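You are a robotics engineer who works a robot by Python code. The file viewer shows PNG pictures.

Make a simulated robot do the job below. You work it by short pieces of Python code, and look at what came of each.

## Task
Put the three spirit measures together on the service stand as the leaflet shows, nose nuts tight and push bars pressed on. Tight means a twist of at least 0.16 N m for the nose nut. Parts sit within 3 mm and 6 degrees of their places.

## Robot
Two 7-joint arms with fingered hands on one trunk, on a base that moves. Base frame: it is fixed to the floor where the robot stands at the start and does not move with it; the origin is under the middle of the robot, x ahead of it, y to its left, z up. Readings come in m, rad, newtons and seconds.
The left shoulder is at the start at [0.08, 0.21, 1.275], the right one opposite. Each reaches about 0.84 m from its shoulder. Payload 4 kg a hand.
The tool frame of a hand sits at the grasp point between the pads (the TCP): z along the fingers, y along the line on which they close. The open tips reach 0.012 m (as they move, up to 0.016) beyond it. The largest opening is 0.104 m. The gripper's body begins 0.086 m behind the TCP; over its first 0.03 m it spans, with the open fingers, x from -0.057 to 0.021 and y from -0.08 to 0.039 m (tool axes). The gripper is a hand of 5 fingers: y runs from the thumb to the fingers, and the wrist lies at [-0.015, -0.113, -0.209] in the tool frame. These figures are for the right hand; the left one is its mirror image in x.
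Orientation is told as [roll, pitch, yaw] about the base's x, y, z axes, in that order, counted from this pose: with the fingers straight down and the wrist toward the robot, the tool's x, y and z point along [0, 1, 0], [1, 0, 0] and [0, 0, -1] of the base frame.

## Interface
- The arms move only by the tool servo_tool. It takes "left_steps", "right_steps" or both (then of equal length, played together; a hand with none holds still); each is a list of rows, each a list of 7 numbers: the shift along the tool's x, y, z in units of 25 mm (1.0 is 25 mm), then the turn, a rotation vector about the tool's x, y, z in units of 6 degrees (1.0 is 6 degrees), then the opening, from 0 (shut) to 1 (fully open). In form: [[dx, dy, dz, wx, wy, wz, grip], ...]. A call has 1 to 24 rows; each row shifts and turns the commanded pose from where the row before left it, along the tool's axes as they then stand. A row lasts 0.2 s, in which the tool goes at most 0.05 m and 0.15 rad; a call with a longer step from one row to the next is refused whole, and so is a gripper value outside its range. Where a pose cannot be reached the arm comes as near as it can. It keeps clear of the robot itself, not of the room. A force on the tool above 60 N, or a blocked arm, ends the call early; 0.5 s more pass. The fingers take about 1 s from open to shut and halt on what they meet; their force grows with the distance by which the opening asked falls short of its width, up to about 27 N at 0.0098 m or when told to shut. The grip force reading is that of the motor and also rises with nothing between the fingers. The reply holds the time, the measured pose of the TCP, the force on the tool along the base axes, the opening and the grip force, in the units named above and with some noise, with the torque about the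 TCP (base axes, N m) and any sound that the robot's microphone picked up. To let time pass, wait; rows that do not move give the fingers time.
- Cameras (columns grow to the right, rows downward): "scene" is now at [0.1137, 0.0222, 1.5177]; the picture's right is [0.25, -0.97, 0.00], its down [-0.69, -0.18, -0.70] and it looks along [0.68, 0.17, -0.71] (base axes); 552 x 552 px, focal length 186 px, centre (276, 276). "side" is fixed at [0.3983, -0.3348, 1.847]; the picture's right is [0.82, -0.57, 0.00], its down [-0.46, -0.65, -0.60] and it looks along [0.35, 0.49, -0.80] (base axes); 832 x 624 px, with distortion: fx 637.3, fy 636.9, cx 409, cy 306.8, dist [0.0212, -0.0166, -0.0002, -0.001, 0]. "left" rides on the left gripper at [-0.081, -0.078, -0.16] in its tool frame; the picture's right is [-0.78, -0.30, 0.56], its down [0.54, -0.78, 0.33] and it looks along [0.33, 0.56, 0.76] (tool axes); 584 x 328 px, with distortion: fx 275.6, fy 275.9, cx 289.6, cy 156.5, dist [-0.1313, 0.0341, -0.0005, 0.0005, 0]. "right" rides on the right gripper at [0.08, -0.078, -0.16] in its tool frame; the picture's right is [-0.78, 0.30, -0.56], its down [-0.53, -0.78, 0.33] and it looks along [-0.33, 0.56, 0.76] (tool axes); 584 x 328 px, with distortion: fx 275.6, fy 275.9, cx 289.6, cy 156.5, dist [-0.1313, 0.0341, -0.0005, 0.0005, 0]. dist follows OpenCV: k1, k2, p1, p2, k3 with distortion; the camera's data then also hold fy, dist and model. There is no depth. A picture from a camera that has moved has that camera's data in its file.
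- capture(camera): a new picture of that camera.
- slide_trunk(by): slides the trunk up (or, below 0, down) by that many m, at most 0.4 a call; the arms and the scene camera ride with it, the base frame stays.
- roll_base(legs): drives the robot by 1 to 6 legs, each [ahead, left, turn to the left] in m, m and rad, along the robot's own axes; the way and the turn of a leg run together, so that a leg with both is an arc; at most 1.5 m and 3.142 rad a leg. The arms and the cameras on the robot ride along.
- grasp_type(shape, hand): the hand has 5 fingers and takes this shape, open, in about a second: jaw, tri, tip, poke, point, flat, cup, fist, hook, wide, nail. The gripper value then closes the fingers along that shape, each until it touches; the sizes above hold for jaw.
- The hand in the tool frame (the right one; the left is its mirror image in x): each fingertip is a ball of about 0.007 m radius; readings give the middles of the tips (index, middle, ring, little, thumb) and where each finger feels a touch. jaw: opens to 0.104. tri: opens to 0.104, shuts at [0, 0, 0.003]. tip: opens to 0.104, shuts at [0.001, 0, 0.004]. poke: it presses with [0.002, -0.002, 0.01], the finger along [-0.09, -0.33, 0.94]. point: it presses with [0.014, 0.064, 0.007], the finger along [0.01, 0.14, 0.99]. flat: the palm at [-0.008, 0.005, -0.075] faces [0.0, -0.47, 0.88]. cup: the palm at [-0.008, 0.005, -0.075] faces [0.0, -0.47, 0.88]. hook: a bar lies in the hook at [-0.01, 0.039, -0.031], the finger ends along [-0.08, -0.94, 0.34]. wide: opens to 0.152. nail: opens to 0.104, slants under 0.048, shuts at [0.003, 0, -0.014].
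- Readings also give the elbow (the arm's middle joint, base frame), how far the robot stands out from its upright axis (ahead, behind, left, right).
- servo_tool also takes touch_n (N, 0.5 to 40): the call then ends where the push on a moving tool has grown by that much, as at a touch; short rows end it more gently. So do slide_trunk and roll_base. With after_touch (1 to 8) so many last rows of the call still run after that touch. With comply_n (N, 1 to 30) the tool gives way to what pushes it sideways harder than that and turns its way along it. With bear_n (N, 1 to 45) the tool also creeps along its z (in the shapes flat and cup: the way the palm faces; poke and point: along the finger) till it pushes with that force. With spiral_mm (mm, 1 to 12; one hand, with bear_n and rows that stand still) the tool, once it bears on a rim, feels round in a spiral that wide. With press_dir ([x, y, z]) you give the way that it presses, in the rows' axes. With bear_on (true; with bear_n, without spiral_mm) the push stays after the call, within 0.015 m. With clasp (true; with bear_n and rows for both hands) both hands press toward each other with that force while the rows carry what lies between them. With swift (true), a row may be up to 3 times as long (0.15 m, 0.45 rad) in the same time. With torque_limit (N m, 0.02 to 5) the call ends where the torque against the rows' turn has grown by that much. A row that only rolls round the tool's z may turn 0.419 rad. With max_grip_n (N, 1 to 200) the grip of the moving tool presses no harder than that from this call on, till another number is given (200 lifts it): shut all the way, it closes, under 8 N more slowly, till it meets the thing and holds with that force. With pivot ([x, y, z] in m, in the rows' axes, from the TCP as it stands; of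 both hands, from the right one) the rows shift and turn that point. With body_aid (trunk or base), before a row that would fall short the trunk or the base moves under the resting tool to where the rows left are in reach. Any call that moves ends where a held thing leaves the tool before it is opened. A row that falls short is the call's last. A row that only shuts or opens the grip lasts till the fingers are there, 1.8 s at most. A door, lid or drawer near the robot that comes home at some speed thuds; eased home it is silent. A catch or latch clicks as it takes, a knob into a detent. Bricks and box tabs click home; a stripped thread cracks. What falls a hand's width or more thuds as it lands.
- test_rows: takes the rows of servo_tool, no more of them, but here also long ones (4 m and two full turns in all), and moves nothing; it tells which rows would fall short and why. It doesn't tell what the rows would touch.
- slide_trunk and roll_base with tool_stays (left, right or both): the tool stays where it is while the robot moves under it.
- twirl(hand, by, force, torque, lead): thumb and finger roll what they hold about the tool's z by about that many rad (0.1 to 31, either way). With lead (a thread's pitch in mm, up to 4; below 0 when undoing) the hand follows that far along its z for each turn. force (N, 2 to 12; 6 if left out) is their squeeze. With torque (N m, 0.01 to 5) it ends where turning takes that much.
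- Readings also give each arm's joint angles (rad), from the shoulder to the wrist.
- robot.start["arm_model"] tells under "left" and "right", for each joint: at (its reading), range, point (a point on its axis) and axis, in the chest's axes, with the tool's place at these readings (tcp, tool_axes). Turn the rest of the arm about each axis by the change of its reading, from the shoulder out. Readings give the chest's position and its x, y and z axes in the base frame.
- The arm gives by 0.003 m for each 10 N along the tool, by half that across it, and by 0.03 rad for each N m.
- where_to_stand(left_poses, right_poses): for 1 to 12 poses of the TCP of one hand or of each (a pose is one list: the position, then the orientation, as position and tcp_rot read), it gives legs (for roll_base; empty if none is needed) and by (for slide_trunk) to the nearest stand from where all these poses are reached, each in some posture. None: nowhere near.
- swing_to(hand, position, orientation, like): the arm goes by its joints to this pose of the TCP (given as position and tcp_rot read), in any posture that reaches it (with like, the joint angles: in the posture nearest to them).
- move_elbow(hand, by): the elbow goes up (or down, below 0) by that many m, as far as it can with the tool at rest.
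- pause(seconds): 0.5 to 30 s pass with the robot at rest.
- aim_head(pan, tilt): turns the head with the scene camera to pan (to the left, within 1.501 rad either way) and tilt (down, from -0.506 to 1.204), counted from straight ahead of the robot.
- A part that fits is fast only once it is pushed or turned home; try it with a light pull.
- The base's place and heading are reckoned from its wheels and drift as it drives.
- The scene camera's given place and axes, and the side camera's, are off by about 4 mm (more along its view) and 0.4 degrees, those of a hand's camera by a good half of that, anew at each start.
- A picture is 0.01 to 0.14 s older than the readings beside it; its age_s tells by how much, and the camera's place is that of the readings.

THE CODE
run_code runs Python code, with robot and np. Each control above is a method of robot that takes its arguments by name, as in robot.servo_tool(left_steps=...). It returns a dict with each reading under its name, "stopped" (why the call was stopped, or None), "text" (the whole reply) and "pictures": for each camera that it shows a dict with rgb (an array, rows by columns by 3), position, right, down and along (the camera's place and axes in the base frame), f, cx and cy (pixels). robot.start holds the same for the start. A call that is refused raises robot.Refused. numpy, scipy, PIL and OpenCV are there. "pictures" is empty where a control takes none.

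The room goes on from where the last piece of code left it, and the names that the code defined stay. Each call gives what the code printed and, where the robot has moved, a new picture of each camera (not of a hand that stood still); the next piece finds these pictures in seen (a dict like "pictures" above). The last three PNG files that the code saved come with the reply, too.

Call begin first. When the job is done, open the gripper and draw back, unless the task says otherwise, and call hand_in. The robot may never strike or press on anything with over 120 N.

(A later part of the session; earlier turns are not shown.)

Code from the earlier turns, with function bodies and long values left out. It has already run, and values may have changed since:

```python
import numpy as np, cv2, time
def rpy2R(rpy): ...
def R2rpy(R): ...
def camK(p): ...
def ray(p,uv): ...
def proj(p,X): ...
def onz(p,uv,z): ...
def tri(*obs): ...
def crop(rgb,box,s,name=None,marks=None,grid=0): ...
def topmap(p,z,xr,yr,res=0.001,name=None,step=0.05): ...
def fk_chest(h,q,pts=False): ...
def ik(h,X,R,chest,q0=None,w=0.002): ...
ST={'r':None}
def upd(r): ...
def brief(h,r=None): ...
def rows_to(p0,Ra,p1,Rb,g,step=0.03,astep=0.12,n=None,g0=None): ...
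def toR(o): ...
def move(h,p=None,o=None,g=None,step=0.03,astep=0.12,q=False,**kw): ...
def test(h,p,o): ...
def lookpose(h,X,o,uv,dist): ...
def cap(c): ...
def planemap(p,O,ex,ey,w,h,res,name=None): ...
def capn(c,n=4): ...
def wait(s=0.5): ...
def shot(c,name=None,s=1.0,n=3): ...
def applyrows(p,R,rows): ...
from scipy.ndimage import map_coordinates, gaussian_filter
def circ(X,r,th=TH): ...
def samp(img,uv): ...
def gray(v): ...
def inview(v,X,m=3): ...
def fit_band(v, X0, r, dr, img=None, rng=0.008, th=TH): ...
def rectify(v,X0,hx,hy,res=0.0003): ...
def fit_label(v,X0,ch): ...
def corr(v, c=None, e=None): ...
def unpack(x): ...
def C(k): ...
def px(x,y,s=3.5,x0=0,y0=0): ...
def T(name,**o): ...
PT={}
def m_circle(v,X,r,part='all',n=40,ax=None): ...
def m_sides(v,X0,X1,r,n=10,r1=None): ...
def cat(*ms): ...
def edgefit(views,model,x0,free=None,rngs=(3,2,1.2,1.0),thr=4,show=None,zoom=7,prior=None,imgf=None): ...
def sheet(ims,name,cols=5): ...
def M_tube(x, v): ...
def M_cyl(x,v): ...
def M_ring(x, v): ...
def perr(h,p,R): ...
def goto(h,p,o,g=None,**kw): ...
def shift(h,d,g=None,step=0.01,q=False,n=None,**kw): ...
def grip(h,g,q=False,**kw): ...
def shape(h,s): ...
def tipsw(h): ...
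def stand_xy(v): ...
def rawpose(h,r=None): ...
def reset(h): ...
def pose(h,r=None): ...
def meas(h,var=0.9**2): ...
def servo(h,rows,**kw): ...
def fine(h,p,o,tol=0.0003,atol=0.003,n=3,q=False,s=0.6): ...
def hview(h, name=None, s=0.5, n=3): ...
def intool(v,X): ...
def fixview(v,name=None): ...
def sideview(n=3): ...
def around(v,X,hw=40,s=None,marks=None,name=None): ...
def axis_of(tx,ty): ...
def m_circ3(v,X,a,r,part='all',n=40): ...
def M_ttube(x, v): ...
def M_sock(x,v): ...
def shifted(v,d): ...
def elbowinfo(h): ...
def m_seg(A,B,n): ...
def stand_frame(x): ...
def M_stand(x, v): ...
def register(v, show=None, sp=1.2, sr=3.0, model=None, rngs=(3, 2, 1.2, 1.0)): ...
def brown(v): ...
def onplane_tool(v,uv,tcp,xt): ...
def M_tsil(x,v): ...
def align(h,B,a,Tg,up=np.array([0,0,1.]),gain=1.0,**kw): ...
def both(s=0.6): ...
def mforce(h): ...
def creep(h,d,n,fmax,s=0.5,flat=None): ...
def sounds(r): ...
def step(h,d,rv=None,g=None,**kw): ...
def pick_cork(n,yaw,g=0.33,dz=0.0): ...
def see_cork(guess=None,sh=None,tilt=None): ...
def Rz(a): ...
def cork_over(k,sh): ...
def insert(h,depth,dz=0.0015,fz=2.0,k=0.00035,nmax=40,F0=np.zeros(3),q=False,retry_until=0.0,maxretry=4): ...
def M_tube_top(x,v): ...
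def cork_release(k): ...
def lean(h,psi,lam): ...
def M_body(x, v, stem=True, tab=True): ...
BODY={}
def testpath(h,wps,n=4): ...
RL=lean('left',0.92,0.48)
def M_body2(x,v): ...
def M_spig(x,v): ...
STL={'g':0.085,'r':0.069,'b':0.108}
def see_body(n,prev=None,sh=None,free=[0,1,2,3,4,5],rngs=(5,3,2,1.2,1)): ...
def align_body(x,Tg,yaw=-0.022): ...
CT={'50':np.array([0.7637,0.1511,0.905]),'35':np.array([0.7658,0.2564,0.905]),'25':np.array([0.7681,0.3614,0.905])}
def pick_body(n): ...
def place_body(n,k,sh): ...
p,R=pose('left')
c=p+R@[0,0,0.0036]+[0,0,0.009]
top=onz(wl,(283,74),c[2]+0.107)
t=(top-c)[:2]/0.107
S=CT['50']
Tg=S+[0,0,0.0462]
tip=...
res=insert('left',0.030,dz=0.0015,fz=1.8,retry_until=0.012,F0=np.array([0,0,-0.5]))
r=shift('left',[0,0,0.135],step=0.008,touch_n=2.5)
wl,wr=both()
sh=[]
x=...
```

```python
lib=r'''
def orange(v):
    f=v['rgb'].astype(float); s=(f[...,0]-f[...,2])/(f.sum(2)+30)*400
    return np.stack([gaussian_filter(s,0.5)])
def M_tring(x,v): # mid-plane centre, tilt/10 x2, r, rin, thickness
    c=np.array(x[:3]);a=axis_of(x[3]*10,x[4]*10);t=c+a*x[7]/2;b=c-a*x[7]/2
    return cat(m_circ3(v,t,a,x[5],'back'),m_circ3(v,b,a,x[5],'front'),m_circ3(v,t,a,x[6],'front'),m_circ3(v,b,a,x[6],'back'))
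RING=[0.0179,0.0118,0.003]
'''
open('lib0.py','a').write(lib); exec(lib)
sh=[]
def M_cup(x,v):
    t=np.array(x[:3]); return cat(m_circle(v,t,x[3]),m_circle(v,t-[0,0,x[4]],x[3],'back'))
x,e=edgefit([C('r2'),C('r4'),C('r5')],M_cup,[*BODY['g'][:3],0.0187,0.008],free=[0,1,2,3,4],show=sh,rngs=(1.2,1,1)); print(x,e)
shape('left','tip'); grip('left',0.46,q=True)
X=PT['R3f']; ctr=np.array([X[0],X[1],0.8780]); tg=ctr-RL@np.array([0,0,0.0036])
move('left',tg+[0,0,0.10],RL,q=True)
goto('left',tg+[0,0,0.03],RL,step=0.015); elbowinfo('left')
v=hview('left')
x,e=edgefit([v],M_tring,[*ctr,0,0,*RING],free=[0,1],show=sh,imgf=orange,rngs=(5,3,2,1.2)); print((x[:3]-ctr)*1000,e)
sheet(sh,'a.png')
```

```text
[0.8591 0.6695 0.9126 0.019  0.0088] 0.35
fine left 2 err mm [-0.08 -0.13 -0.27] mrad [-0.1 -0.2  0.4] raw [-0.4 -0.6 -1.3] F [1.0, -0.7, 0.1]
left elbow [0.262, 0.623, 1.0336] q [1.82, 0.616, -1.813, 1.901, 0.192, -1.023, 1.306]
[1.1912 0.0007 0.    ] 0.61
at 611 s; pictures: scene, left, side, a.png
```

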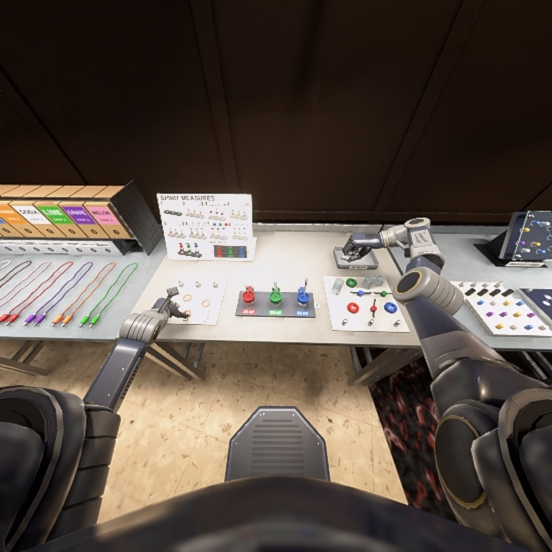

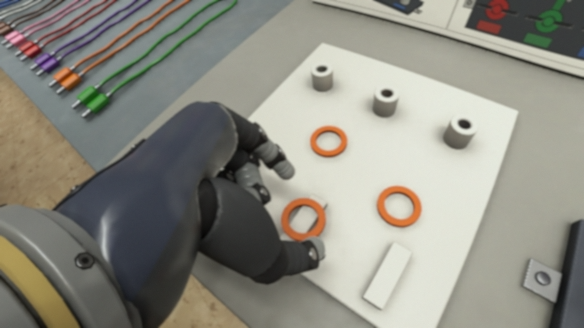

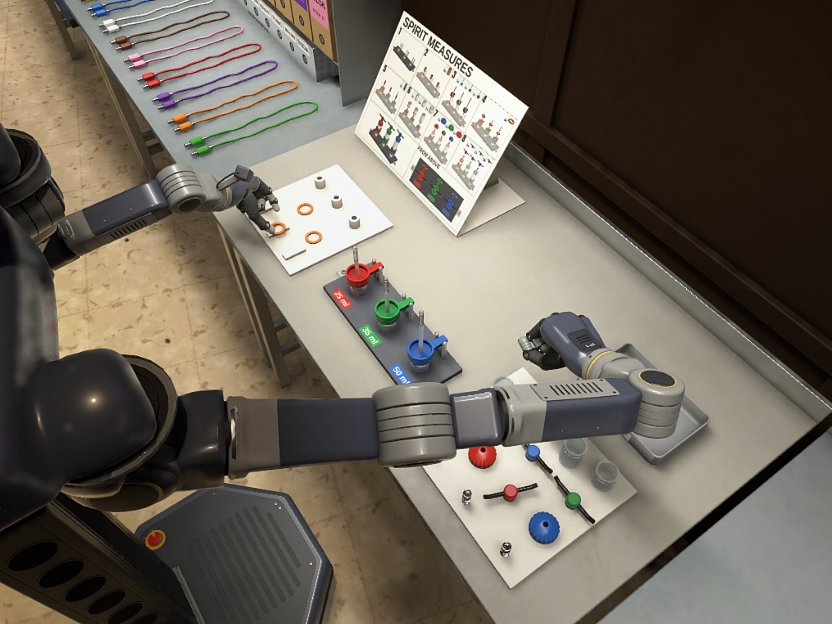

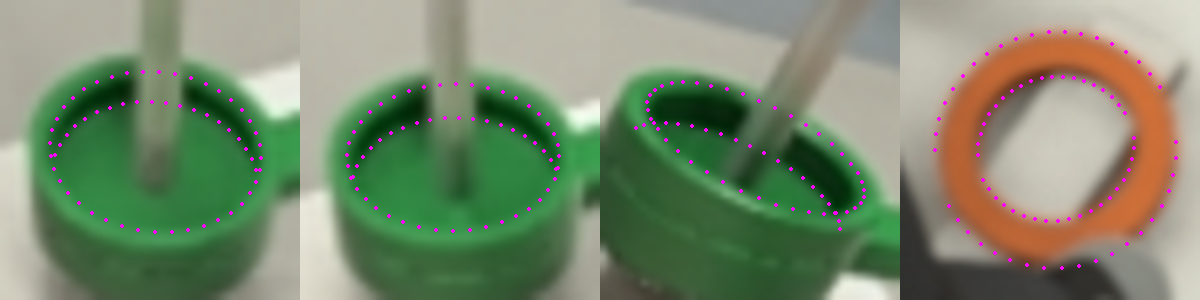

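```python
sh=[]
x,e=edgefit([v],M_tring,[*ctr,0,0,*RING],free=[0,1],show=sh,rngs=(3,2,1.2)); print((x[:3]-ctr)*1000,e)
tg2=tg+(x[:3]-ctr)*0.8
move('left',tg2+[0,0,0.006],RL,step=0.005,touch_n=2.5)
r=shift('left',[0,0,-0.012],step=0.001,touch_n=1.5); wait(0.6); print(mforce('left'),tipsw('left'))
v1=hview('left')
x,e=edgefit([v1],M_tring,[*x[:3],0,0,*RING],free=[0,1],show=sh,rngs=(3,2,1.2)); print('ring in tool',intool(v1,x[:3])*1000,e)
sheet(sh+[crop(v1,(240,140,360,270),3)],'a.png')
```

```text
[ 1.3514 -0.3647  0.    ] 0.37
left t 612.1 p [0.7117, 0.5993, 0.8869] rot [-0.477, 0.001, 0.919] F [-0.6, -0.2, 0.4] T [-0.06, 0.0, -0.02] w 0.0462 gf 0.1 stop None
    left joints allow a turn about the tool's z of: [4.887, -2.094]
left t 614.3 p [0.7135, 0.5983, 0.8816] rot [-0.479, 0.002, 0.921] F [1.2, 0.0, 0.2] T [0.0, -0.02, 0.01] w 0.0459 gf 0.1 stop stopped in row 8 (left hand): the force on the tool changed by as much as was asked; the commanded pose now lies on the row's line, as far along as the tool got
    left joints allow a turn about the tool's z of: [5.934, -2.269] | stopped in row 8 (left hand): the force on the tool changed by as much as was asked; the commanded pose now lies on the row's line, as far along as the tool got
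[-0.31  0.23 -0.21] [[0.7336 0.6222 0.8779]
 [0.6886 0.6138 0.9189]
 [0.6717 0.622  0.9179]
 [0.6618 0.6286 0.9199]
 [0.6959 0.5732 0.8791]]
ring in tool [-0.0816  0.3132  4.0982] 0.24
at 615 s; pictures: scene, left, side, a.png
```

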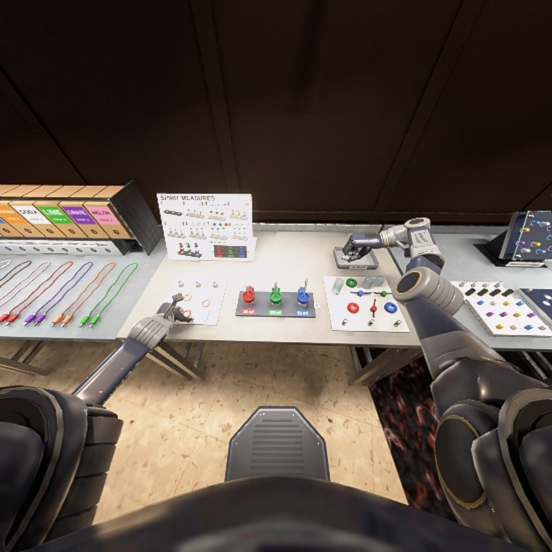

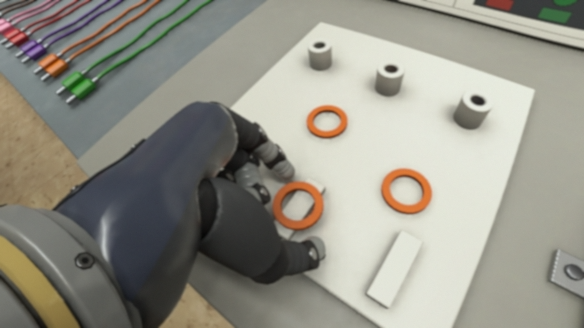

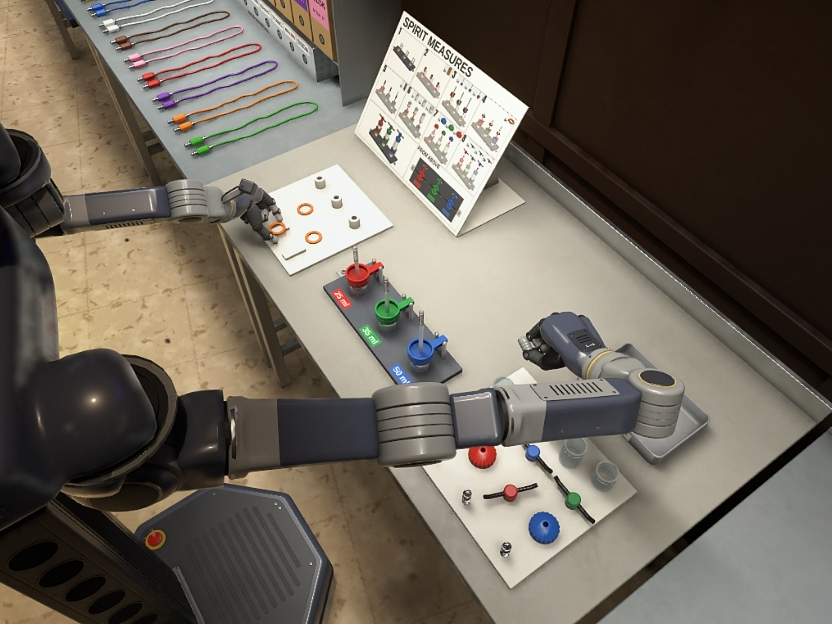

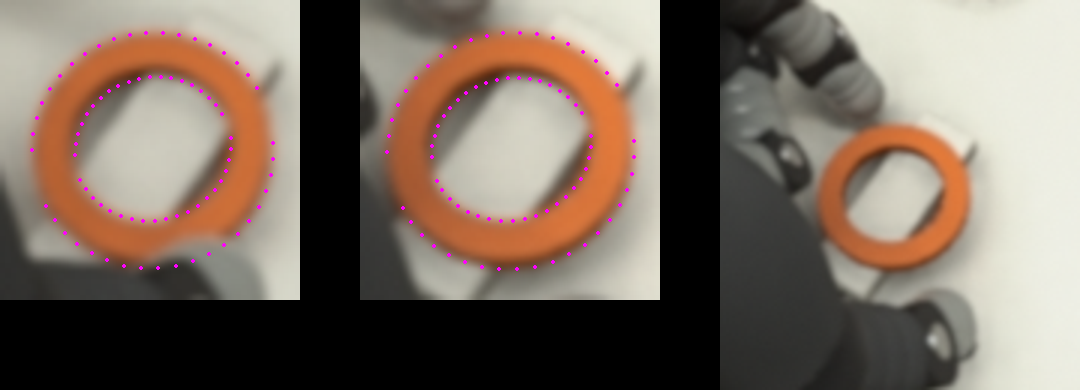

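```python
grip('left',0.0,max_grip_n=4)
v2=hview('left')
shift('left',[0,0,0.02],step=0.004)
v3=hview('left'); sh=[]
p,R=pose('left'); c=p+R@[0,0,0.004]
x,e=edgefit([v3],M_tring,[*c,0,0,*RING],free=[0,1,3,4],show=sh,rngs=(3,2,1.2)); print('ring in tool',intool(v3,x[:3])*1000,np.degrees(x[3:5]*10),e)
sheet(sh+[crop(v,(240,140,360,270),3) for v in(v2,v3)]+[crop(sideview(),(240,180,320,260),5)],'a.png')
```

```text
left t 616.7 p [0.7134, 0.5982, 0.8817] rot [-0.479, 0.002, 0.921] F [0.1, -0.3, 0.7] T [-0.02, -0.02, 0.02] w 0.0306 gf 4.2 stop None
    left joints allow a turn about the tool's z of: [5.934, -2.269] | left_mean force: [0.18, -0.3, 0.18] | left_touch: [[0.0007, 0.0172, 0.0042], -, -, -, [-0.0008, -0.0182, 0.0025]]
   tips [[-0.7, 23.2, 3.8], [9.2, -2.9, -51.6], [24.8, -6.2, -59.3], [35.8, -8.0, -65.5], [0.3, -23.8, 2.3]]
left t 618.5 p [0.7107, 0.5975, 0.8998] rot [-0.479, 0.002, 0.921] F [0.1, -0.2, -0.2] T [0.01, 0.0, 0.0] w 0.0306 gf 4.2 stop None
    left joints allow a turn about the tool's z of: [4.887, -2.094] | left_touch: [[0.0001, 0.0176, 0.0035], -, -, -, [-0.0007, -0.0181, 0.0031]]
ring in tool [ 0.0359 -0.6687  3.9829] [0.6741 0.0836] 0.34
at 619 s; pictures: scene, left, side, a.png
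```

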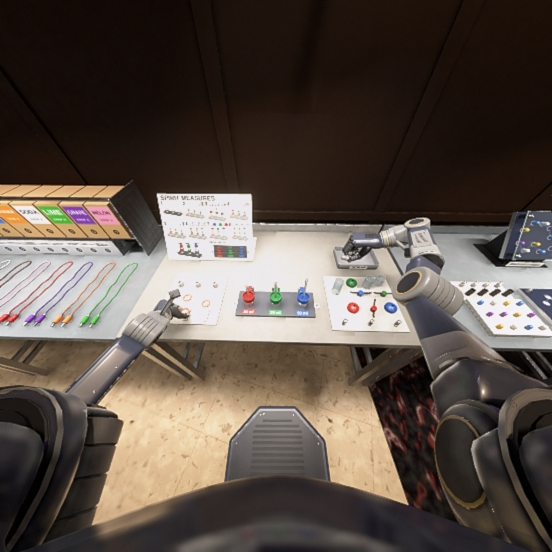

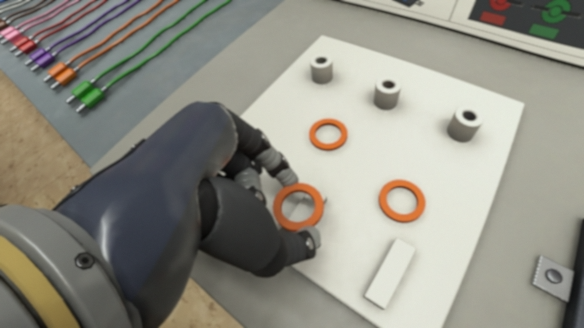

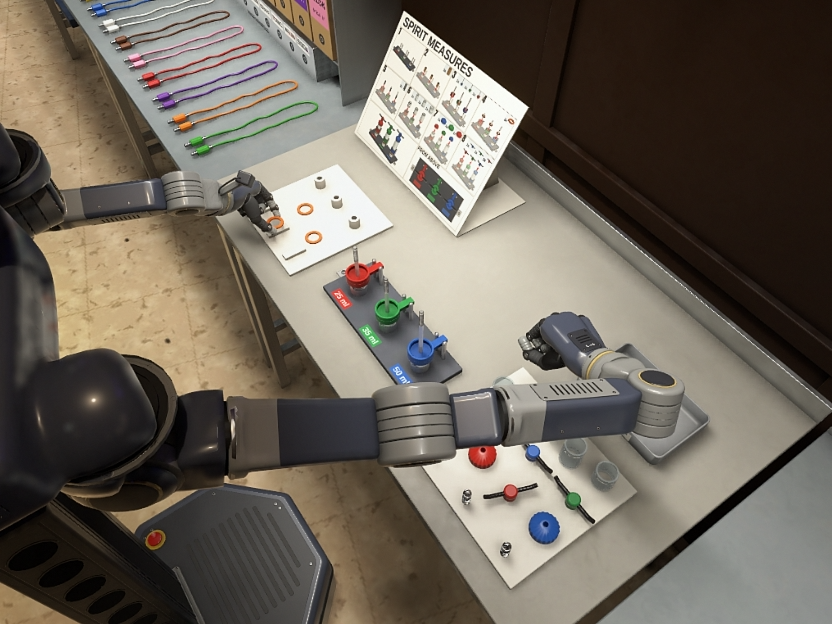

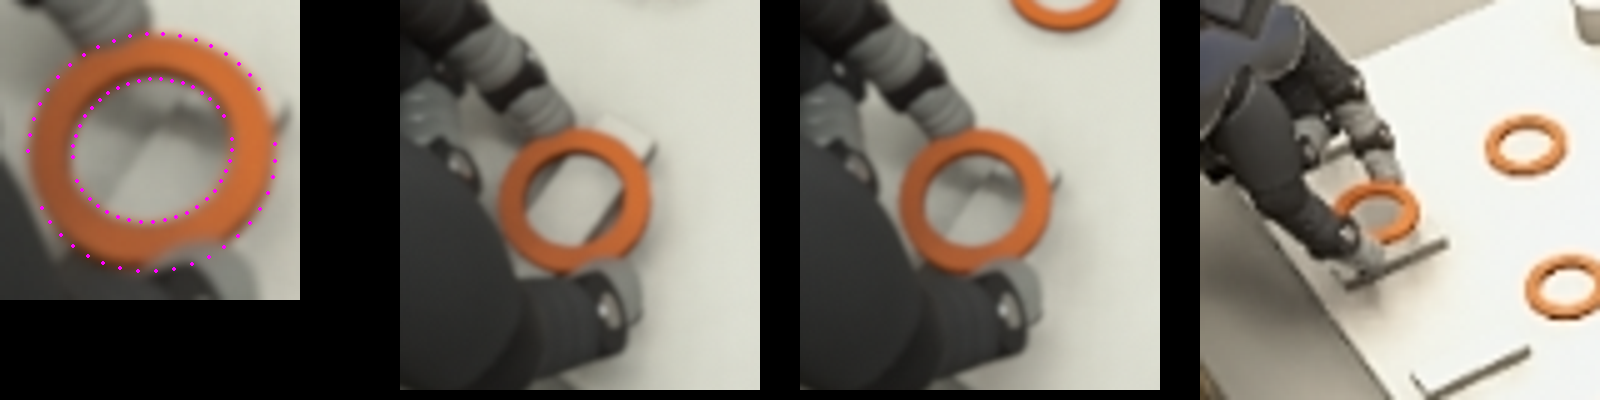

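```python
lib=r'''
def M_cuptop(x,v):
    c=np.array(x[:3]); b=c-[0,0,0.0195]
    return cat(m_circle(v,c,0.0226),m_sides(v,b,c,0.0226,n=4),m_circle(v,b,0.0226,'front'))
def see_ring(sh=None,rin=np.array([0,-0.0006,0.004])):
    wl,wr=both(); p,R=wl['tcp']; c=p+R@rin
    x,e=edgefit([wl,wr],M_tring,[*c,0,0,*RING],free=[0,1,2,3,4],show=sh,rngs=(3,2,1.2,1))
    print('ring',x[:3],'tilt',np.degrees(x[3:5]*10).round(1),e,'in tool',(intool(wl,x[:3])*1000).round(1),'reg',wl['reg'],wr['reg'])
    return x,wl,wr
'''
open('lib0.py','a').write(lib); exec(lib)
AX={'25':np.array([0.7680,0.3610]),'35':np.array([0.7660,0.2564]),'50':np.array([0.7641,0.1508])}
rin=np.array([0,-0.0006,0.004])
move('left',[0.74,0.56,1.06],RL,q=True,step=0.02)
tg=np.r_[AX['50'],1.056]-RL@rin
move('left',tg,RL,step=0.02,q=True); fine('left',tg,RL)
wl,wr=both()
sheet([around(wl,tg,50,marks=proj(wl,[np.r_[AX['50'],1.0335]])),around(wr,tg-[0,0,0.02],50,marks=proj(wr,[np.r_[AX['50'],1.0335]]))],'b.png')
r=shift('left',[0,0,-0.115],step=0.006,touch_n=2.5)
sh=[]; x,wl,wr=see_ring(sh)
y,e=edgefit([wl,wr],M_cuptop,[*AX['50'],0.9255],show=sh,rngs=(2,1.2,1)); print('cup',y,e)
sheet(sh,'a.png')
```

```text
fine left 2 err mm [ 0.   -0.01  0.04] mrad [-0.1 -0.   0. ] raw [ 0.1 -0.3  1.2] F [0.5, 0.3, 0.2]
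left t 634.3 p [0.7629, 0.1541, 0.9442] rot [-0.478, -0.001, 0.919] F [-0.6, -0.5, -0.6] T [0.02, -0.01, 0.01] w 0.0302 gf 4.2 stop None
    left joints allow a turn about the tool's z of: [6.283, -1.396] | left_touch: [[-0.0005, 0.0182, 0.0034], -, -, -, [-0.0005, -0.0179, 0.0031]]
ring [0.7629 0.1523 0.9407] tilt [-1.3  1.3] 0.44 in tool [0.5 0.1 4.8] reg (array([-1.5,  0.5,  0.8,  1.9,  0.7,  1.8]), 0.22) (array([ 0.1, -2.2, -0.2, -2.1,  0.1,  0.9]), 0.33)
cup [0.7646 0.1525 0.9237] 0.3
at 635 s; pictures: scene, left, side, b.png, a.png
```

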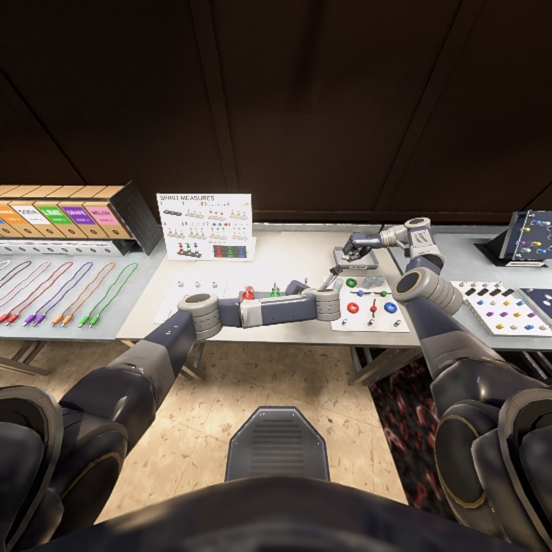

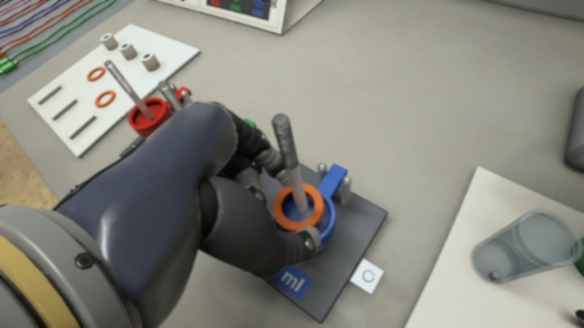

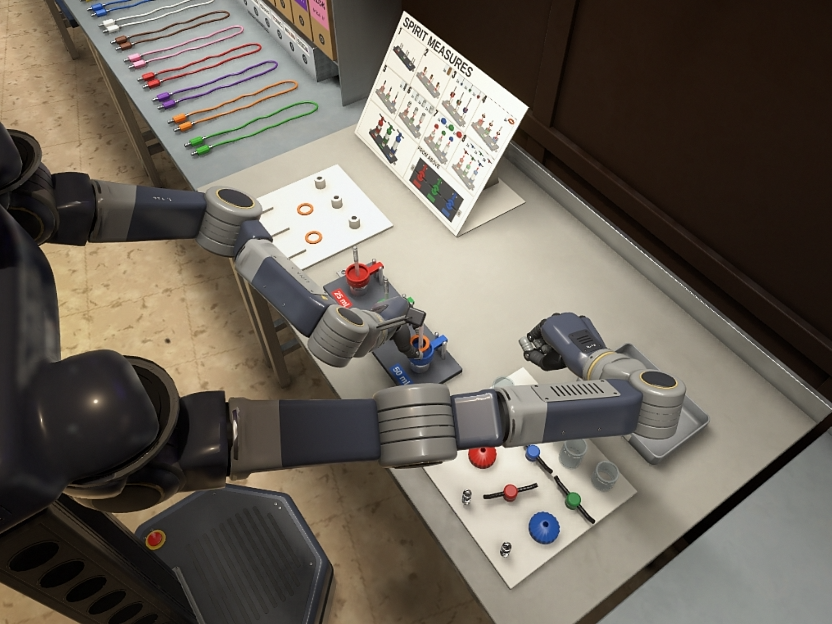

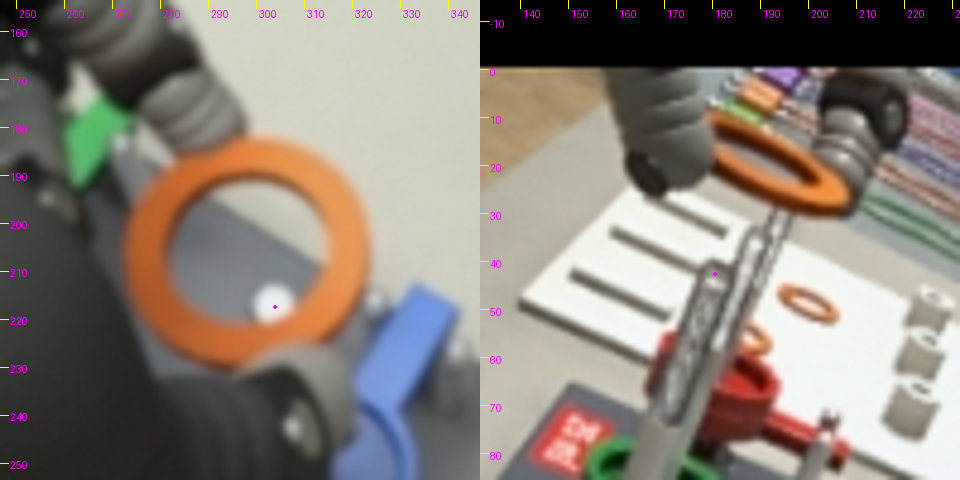

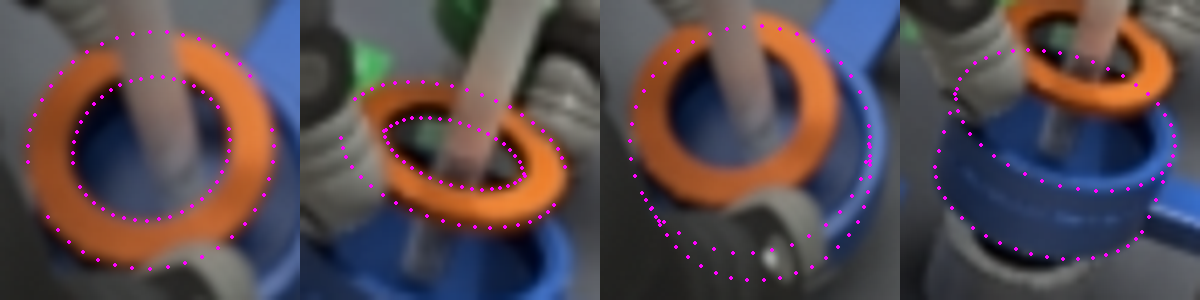

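```python
lib=r'''
def M_stem(x,v):  # x,y at z=0.9255, tilt/10 x2, z0, z1
    a=axis_of(x[2]*10,x[3]*10); c=np.array([x[0],x[1],0.9255])
    return cat(m_sides(v,c+a*(x[4]-0.9255),c+a*(x[5]-0.9255),0.0036,n=24))
def see_stem(k,wl,wr,z0,z1,sh=None):
    pr=lambda x:np.array([x[2],x[3]])*10/0.02*0.5
    x,e=edgefit([wl,wr],M_stem,[*AX[k],0,0,z0,z1],free=[0,1,2,3],show=sh,rngs=(3,2,1.2,1),prior=pr)
    print('stem',x[:2],np.degrees(x[2:4]*10).round(1),e); return x
'''
open('lib0.py','a').write(lib); exec(lib)
sh=[]
y=see_stem('50',wl,wr,0.922,1.03,sh)
shift('left',np.r_[y[:2],0.936]-x[:3],q=True)
x,wl,wr=see_ring(sh); y=see_stem('50',wl,wr,0.922,1.03,sh); print((x[:2]-y[:2])*1000)
sheet(sh,'a.png',cols=6)
```

```text
stem [0.7643 0.1492] [0.3 0.4] 0.42
ring [0.7629 0.148  0.9396] tilt [-0.3  2.4] 0.46 in tool [-1.2 -1.4  1.2] reg (array([-1.1,  0.1,  0.6,  2.2,  5.5, -1.2]), 0.23) (array([ 0.2,  1. ,  0.4, -0.2,  0.5,  0.7]), 0.29)
stem [0.7641 0.1488] [0.5 0. ] 0.39
[-1.2286 -0.8554]
at 636 s; pictures: scene, left, side, a.png
```

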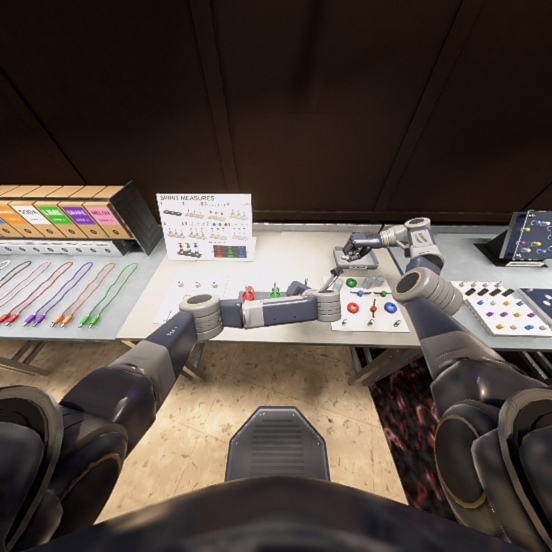

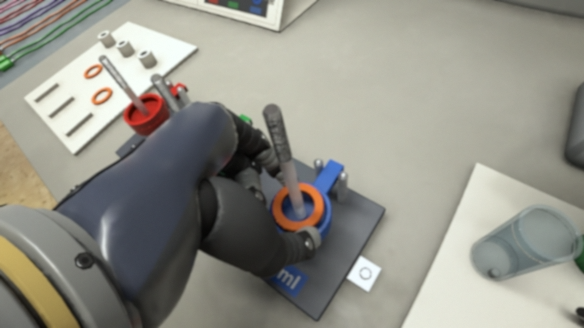

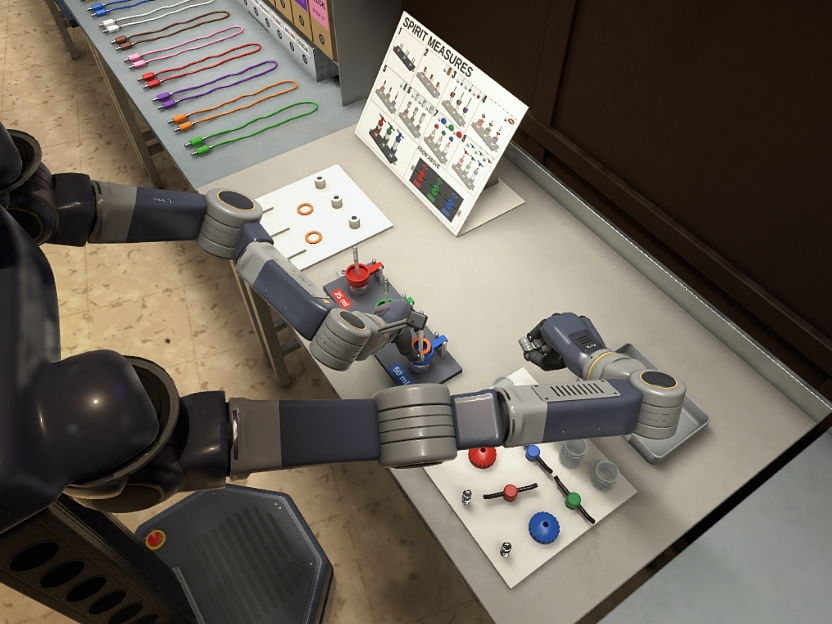

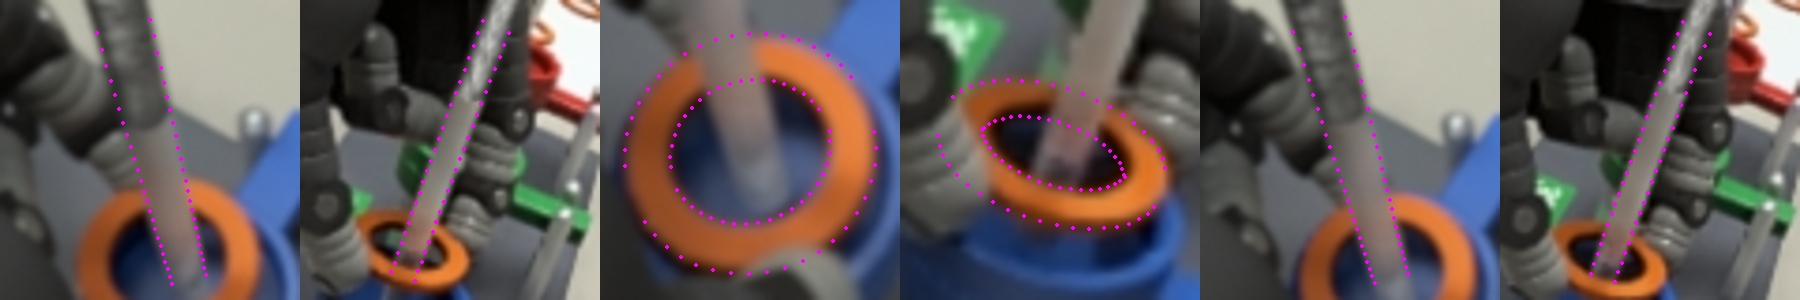

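```python
shift('left',[0.0011,0.0007,0],q=True)
for i in range(7):
    step('left',[0,0,-0.001]); wait(0.5); F=mforce('left'); print(rawpose('left')[0],F)
    if F[2]>0.8: break
sh=[]
x,wl,wr=see_ring(sh); y=see_stem('50',wl,wr,0.922,1.03); print((x[:2]-y[:2])*1000)
sheet(sh,'a.png',cols=6)
```

```text
[0.7649 0.1504 0.9374] [-0.15  0.11 -0.11]
[0.7649 0.1503 0.9367] [-0.02 -0.06  0.45]
[0.7642 0.1501 0.9373] [0.06 0.34 2.98]
ring [0.765  0.148  0.9378] tilt [-0.8  2.1] 0.44 in tool [-1.9 -1.3  0.7] reg (array([-0.5, -0.2,  1.6, -1. ,  0.3, -0.1]), 0.25) (array([-0. ,  1.2,  0.3, -0.2,  1.1,  0.1]), 0.31)
stem [0.7644 0.149 ] [0.3 0.2] 0.42
[ 0.5876 -1.0346]
at 640 s; pictures: scene, side, a.png
```

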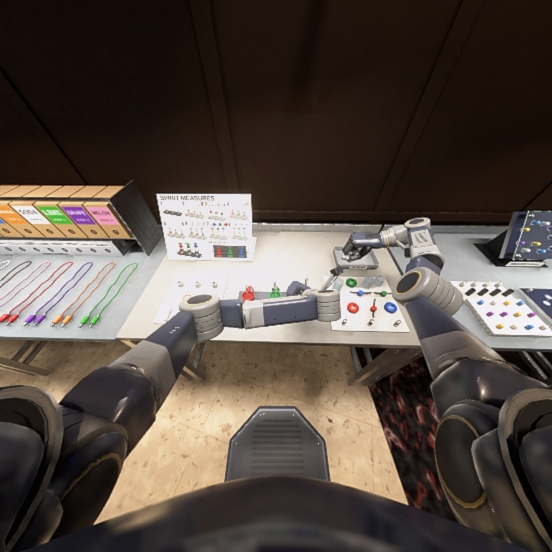

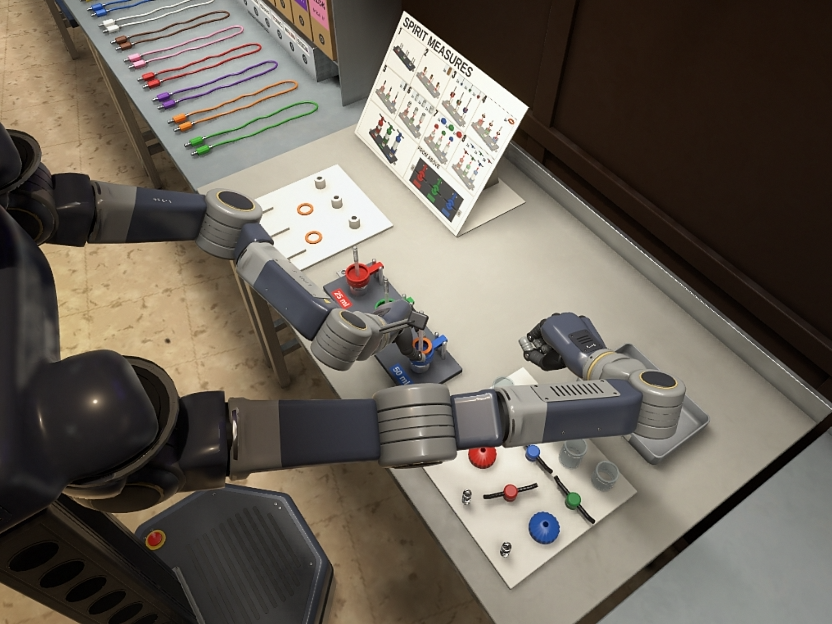

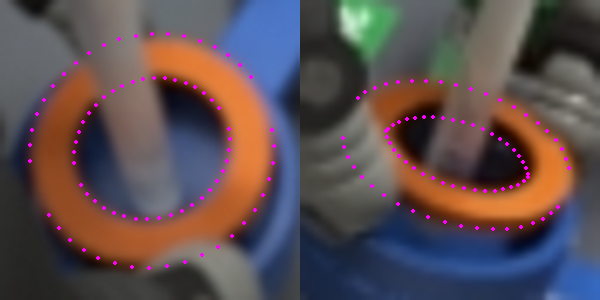

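```python
step('left',[-0.0003,0.0007,0.0015]); wait(0.6); print(mforce('left'))
r=servo('left',[[0,0,0,0,0,0,0.40]]); print(sounds(r)); wait(0.5)
r=shift('left',[0,0,0.03],step=0.006,touch_n=2.5,q=True)
wl,wr=both(); sh=[]
x,e=edgefit([wl,wr],M_tring,[*AX['50'],0.9185,0,0,*RING],free=[0,1,2,3,4],rngs=(3,2,1.2,1)); print(x,e)
c=np.r_[AX['50'],0.922]
sheet([around(wl,c,35),around(wr,c,30),around(sideview(),c,20)],'a.png')
```

```text
[ 0.17 -0.22  1.  ]
[]
[0.7654 0.1498 0.9204 0.0017 0.0021 0.0179 0.0118 0.003 ] 0.42
at 645 s; pictures: scene, left, side, a.png
```

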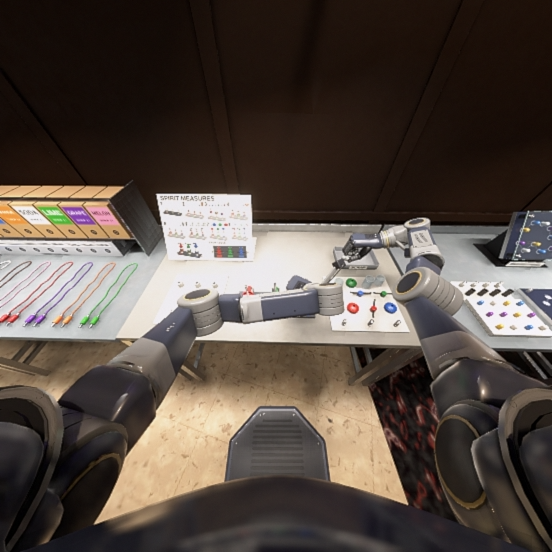

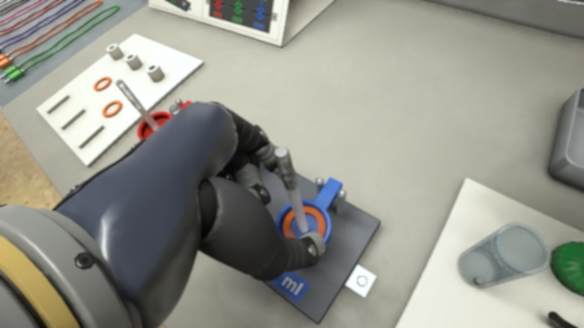

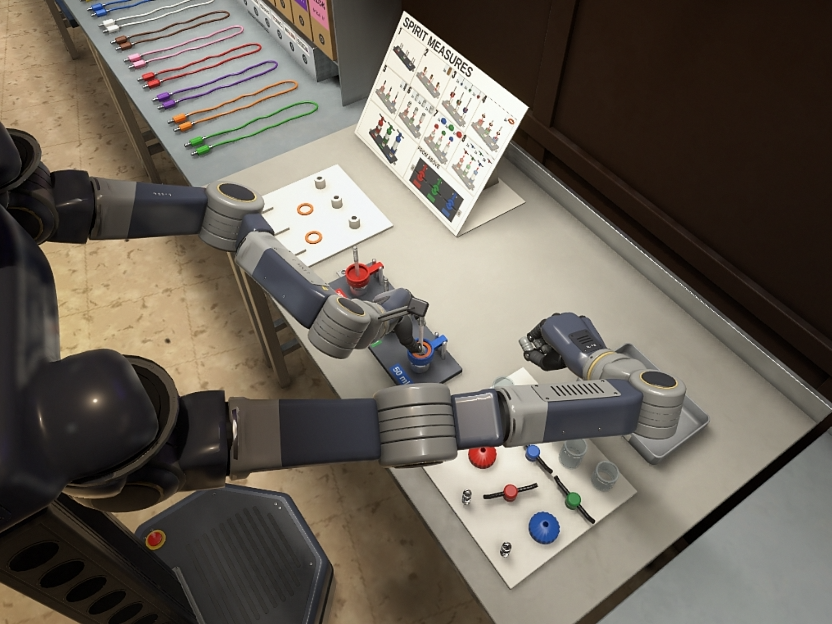

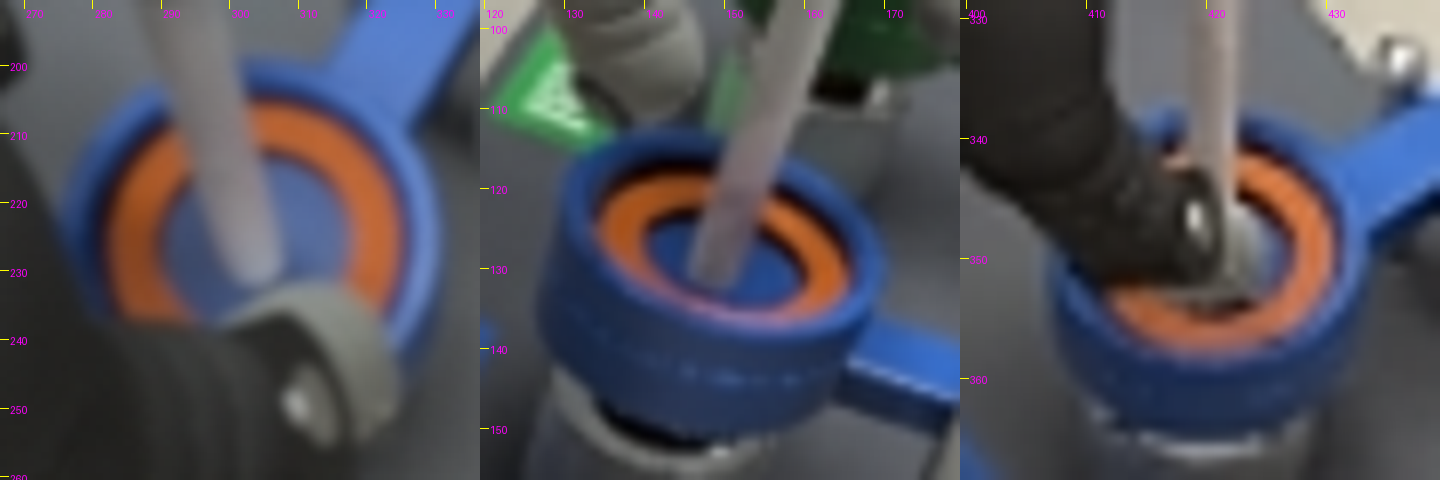

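```python
r=shift('left',[0,0,0.10],step=0.008,touch_n=2.5,q=True); assert not r['stopped']
move('left',[0.72,0.42,1.07],lean('left',0.6,0.2),q=True)
on=[0,0,0.92]; Rn=rpy2R(on)
move('left',[0.7656,0.5386,0.98],on,q=True)
shape('left','nail'); grip('left',0.44)
X=PT['R2f']; ctr=np.array([X[0],X[1],0.8702])
goto('left',[X[0],X[1],0.895],on,step=0.015); elbowinfo('left')
v=hview('left'); sh=[]
x,e=edgefit([v],M_tring,[*ctr,0,0,*RING],free=[0,1],show=sh,rngs=(5,3,2,1.2)); print((x[:3]-ctr)*1000,e)
sheet(sh+[crop(sideview(),(270,170,360,260),5)],'a.png')
```

```text
left t 657.3 p [0.7663, 0.5393, 0.9797] rot [0.005, -0.001, 0.921] F [-0.5, -0.4, -1.2] T [0.01, 0.03, -0.01] w 0.0423 gf 0.0 stop None
    left joints allow a turn about the tool's z of: [4.014, -1.745] | left_mean force: [0.08, 0.06, 0.0]
   tips [[-1.4, 27.6, -14.3], [8.5, -3.8, -49.4], [24.8, -7.1, -59.8], [35.9, -8.4, -65.8], [-0.8, -30.5, -13.6]]
fine left 1 err mm [-0.07  0.12  0.  ] mrad [1.8 1.3 0.3] raw [-0.2  0.4  0. ] F [0.3, 0.3, -0.1]
left elbow [0.4615, 0.6684, 1.1176] q [0.901, 0.991, -1.655, 1.574, 0.344, -1.548, 1.67]
[ 1.3826 -1.2973  0.    ] 0.22
at 661 s; pictures: scene, left, side, a.png
```

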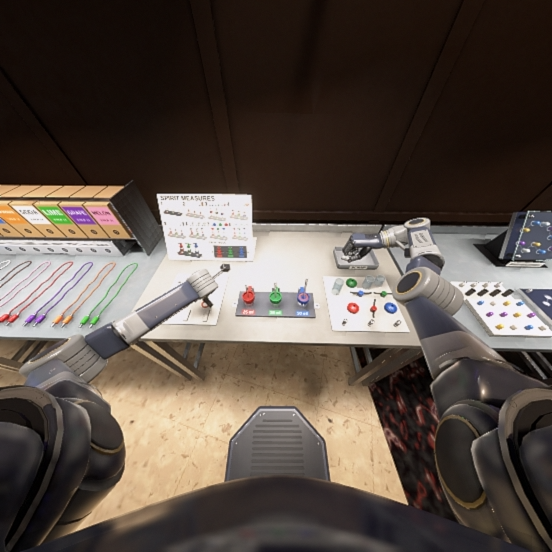

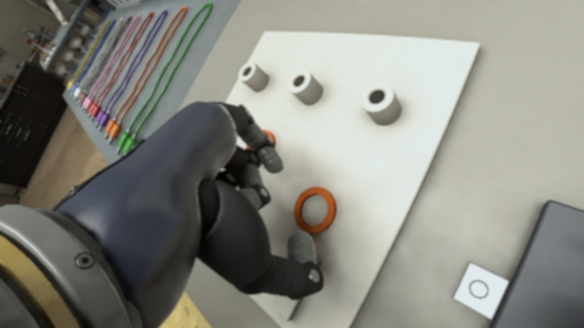

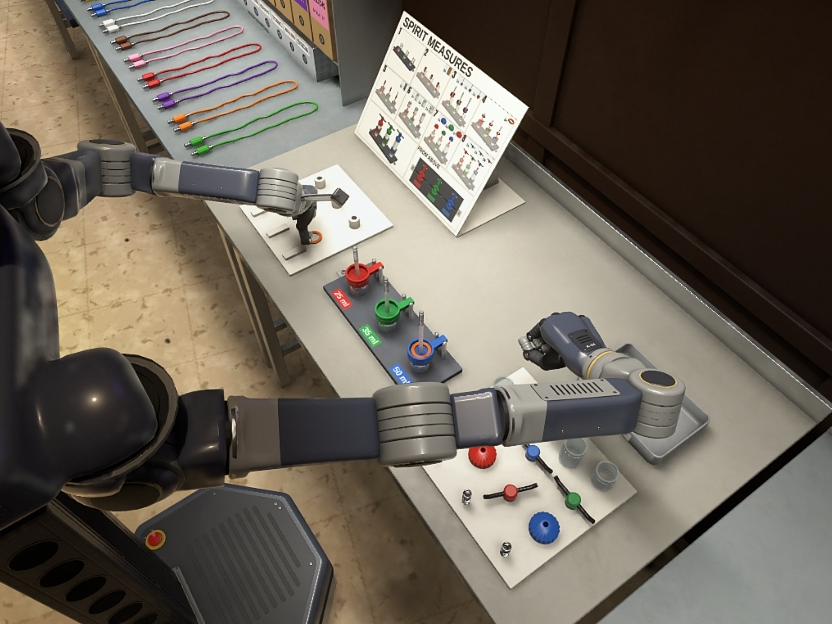

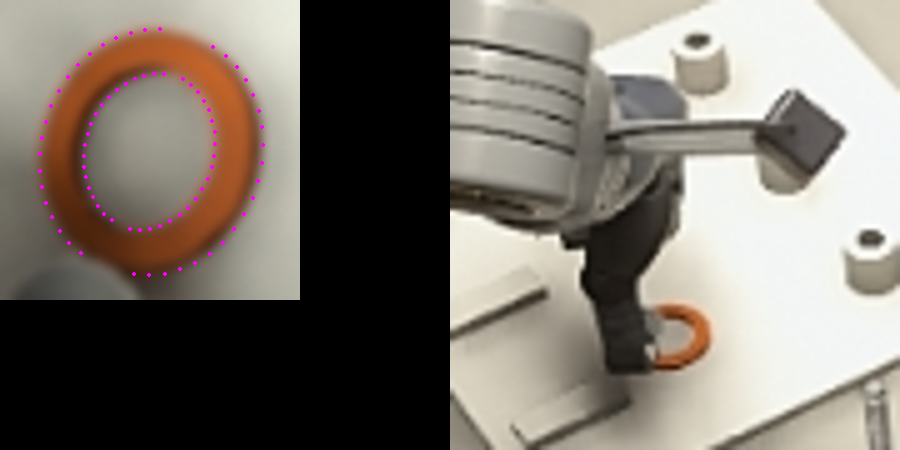

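```python
on=[0,0,1.35]; Rn=rpy2R(on)
goto('left',[x[0],x[1],0.888],on,g=0.46,step=0.01)
v=hview('left')
x,e=edgefit([v],M_tring,[*x[:3],0,0,*RING],free=[0,1],rngs=(5,3,2,1.2)); print((x[:3]-ctr)*1000,e)
ft=np.array(ST['r']['left_fingertips']); mid=(ft[0]+ft[4])/2; print(ft[0],ft[4],mid)
tg=np.r_[x[:2],0.872]-Rn@np.array([-0.0015,-0.0008,0])
move('left',tg+[0,0,0.004],on,step=0.005,touch_n=2.5)
r=shift('left',[0,0,-0.02],step=0.001,touch_n=2.5); wait(0.6); print(mforce('left')); brief('left')
v1=hview('left'); crop(v1,(220,120,380,300),4,'a.png')
```

```text
fine left 1 err mm [-0.24  0.07 -0.02] mrad [0.4 1.6 0. ] raw [-1.   0.3 -0.1] F [-0.2, -0.5, -0.7]
[ 1.5641 -0.5688  0.    ] 0.23
[-0.0009  0.0303 -0.0147] [-0.0012 -0.031  -0.0143] [-0.001  -0.0003 -0.0145]
left t 664.4 p [0.7665, 0.5395, 0.8758] rot [0.003, 0.003, 1.348] F [0.6, 0.5, 0.9] T [-0.01, 0.01, -0.01] w 0.0475 gf 0.0 stop None
    left joints allow a turn about the tool's z of: [1.745, -1.571]
left t 668.1 p [0.7675, 0.5385, 0.8623] rot [0.003, 0.001, 1.348] F [0.5, 0.9, 2.1] T [-0.02, 0.02, -0.02] w 0.0472 gf 0.1 stop stopped in row 16 (left hand): the force on the tool changed by as much as was asked; the commanded pose now lies on the row's line, as far along as the tool got
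    left joints allow a turn about the tool's z of: [1.571, -1.571] | stopped in row 16 (left hand): the force on the tool changed by as much as was asked; the commanded pose now lies on the row's line, as far along as the tool got | left_touch: [[-0.0055, 0.0277, -0.0063], -, -, -, [0.0015, -0.0258, -0.0059]]
[0.03 0.29 1.68]
left t 668.7 p [0.7669, 0.5401, 0.8624] rot [0.003, 0.003, 1.348] F [-0.5, -0.6, 0.5] T [0.01, -0.02, -0.03] w 0.0481 gf 0.1 stop None
    left_mean force: [0.03, 0.29, 1.68] | left_touch: [-, -, -, -, [0.0033, -0.0271, -0.0058]]
at 669 s; pictures: scene, left, side, a.png
```

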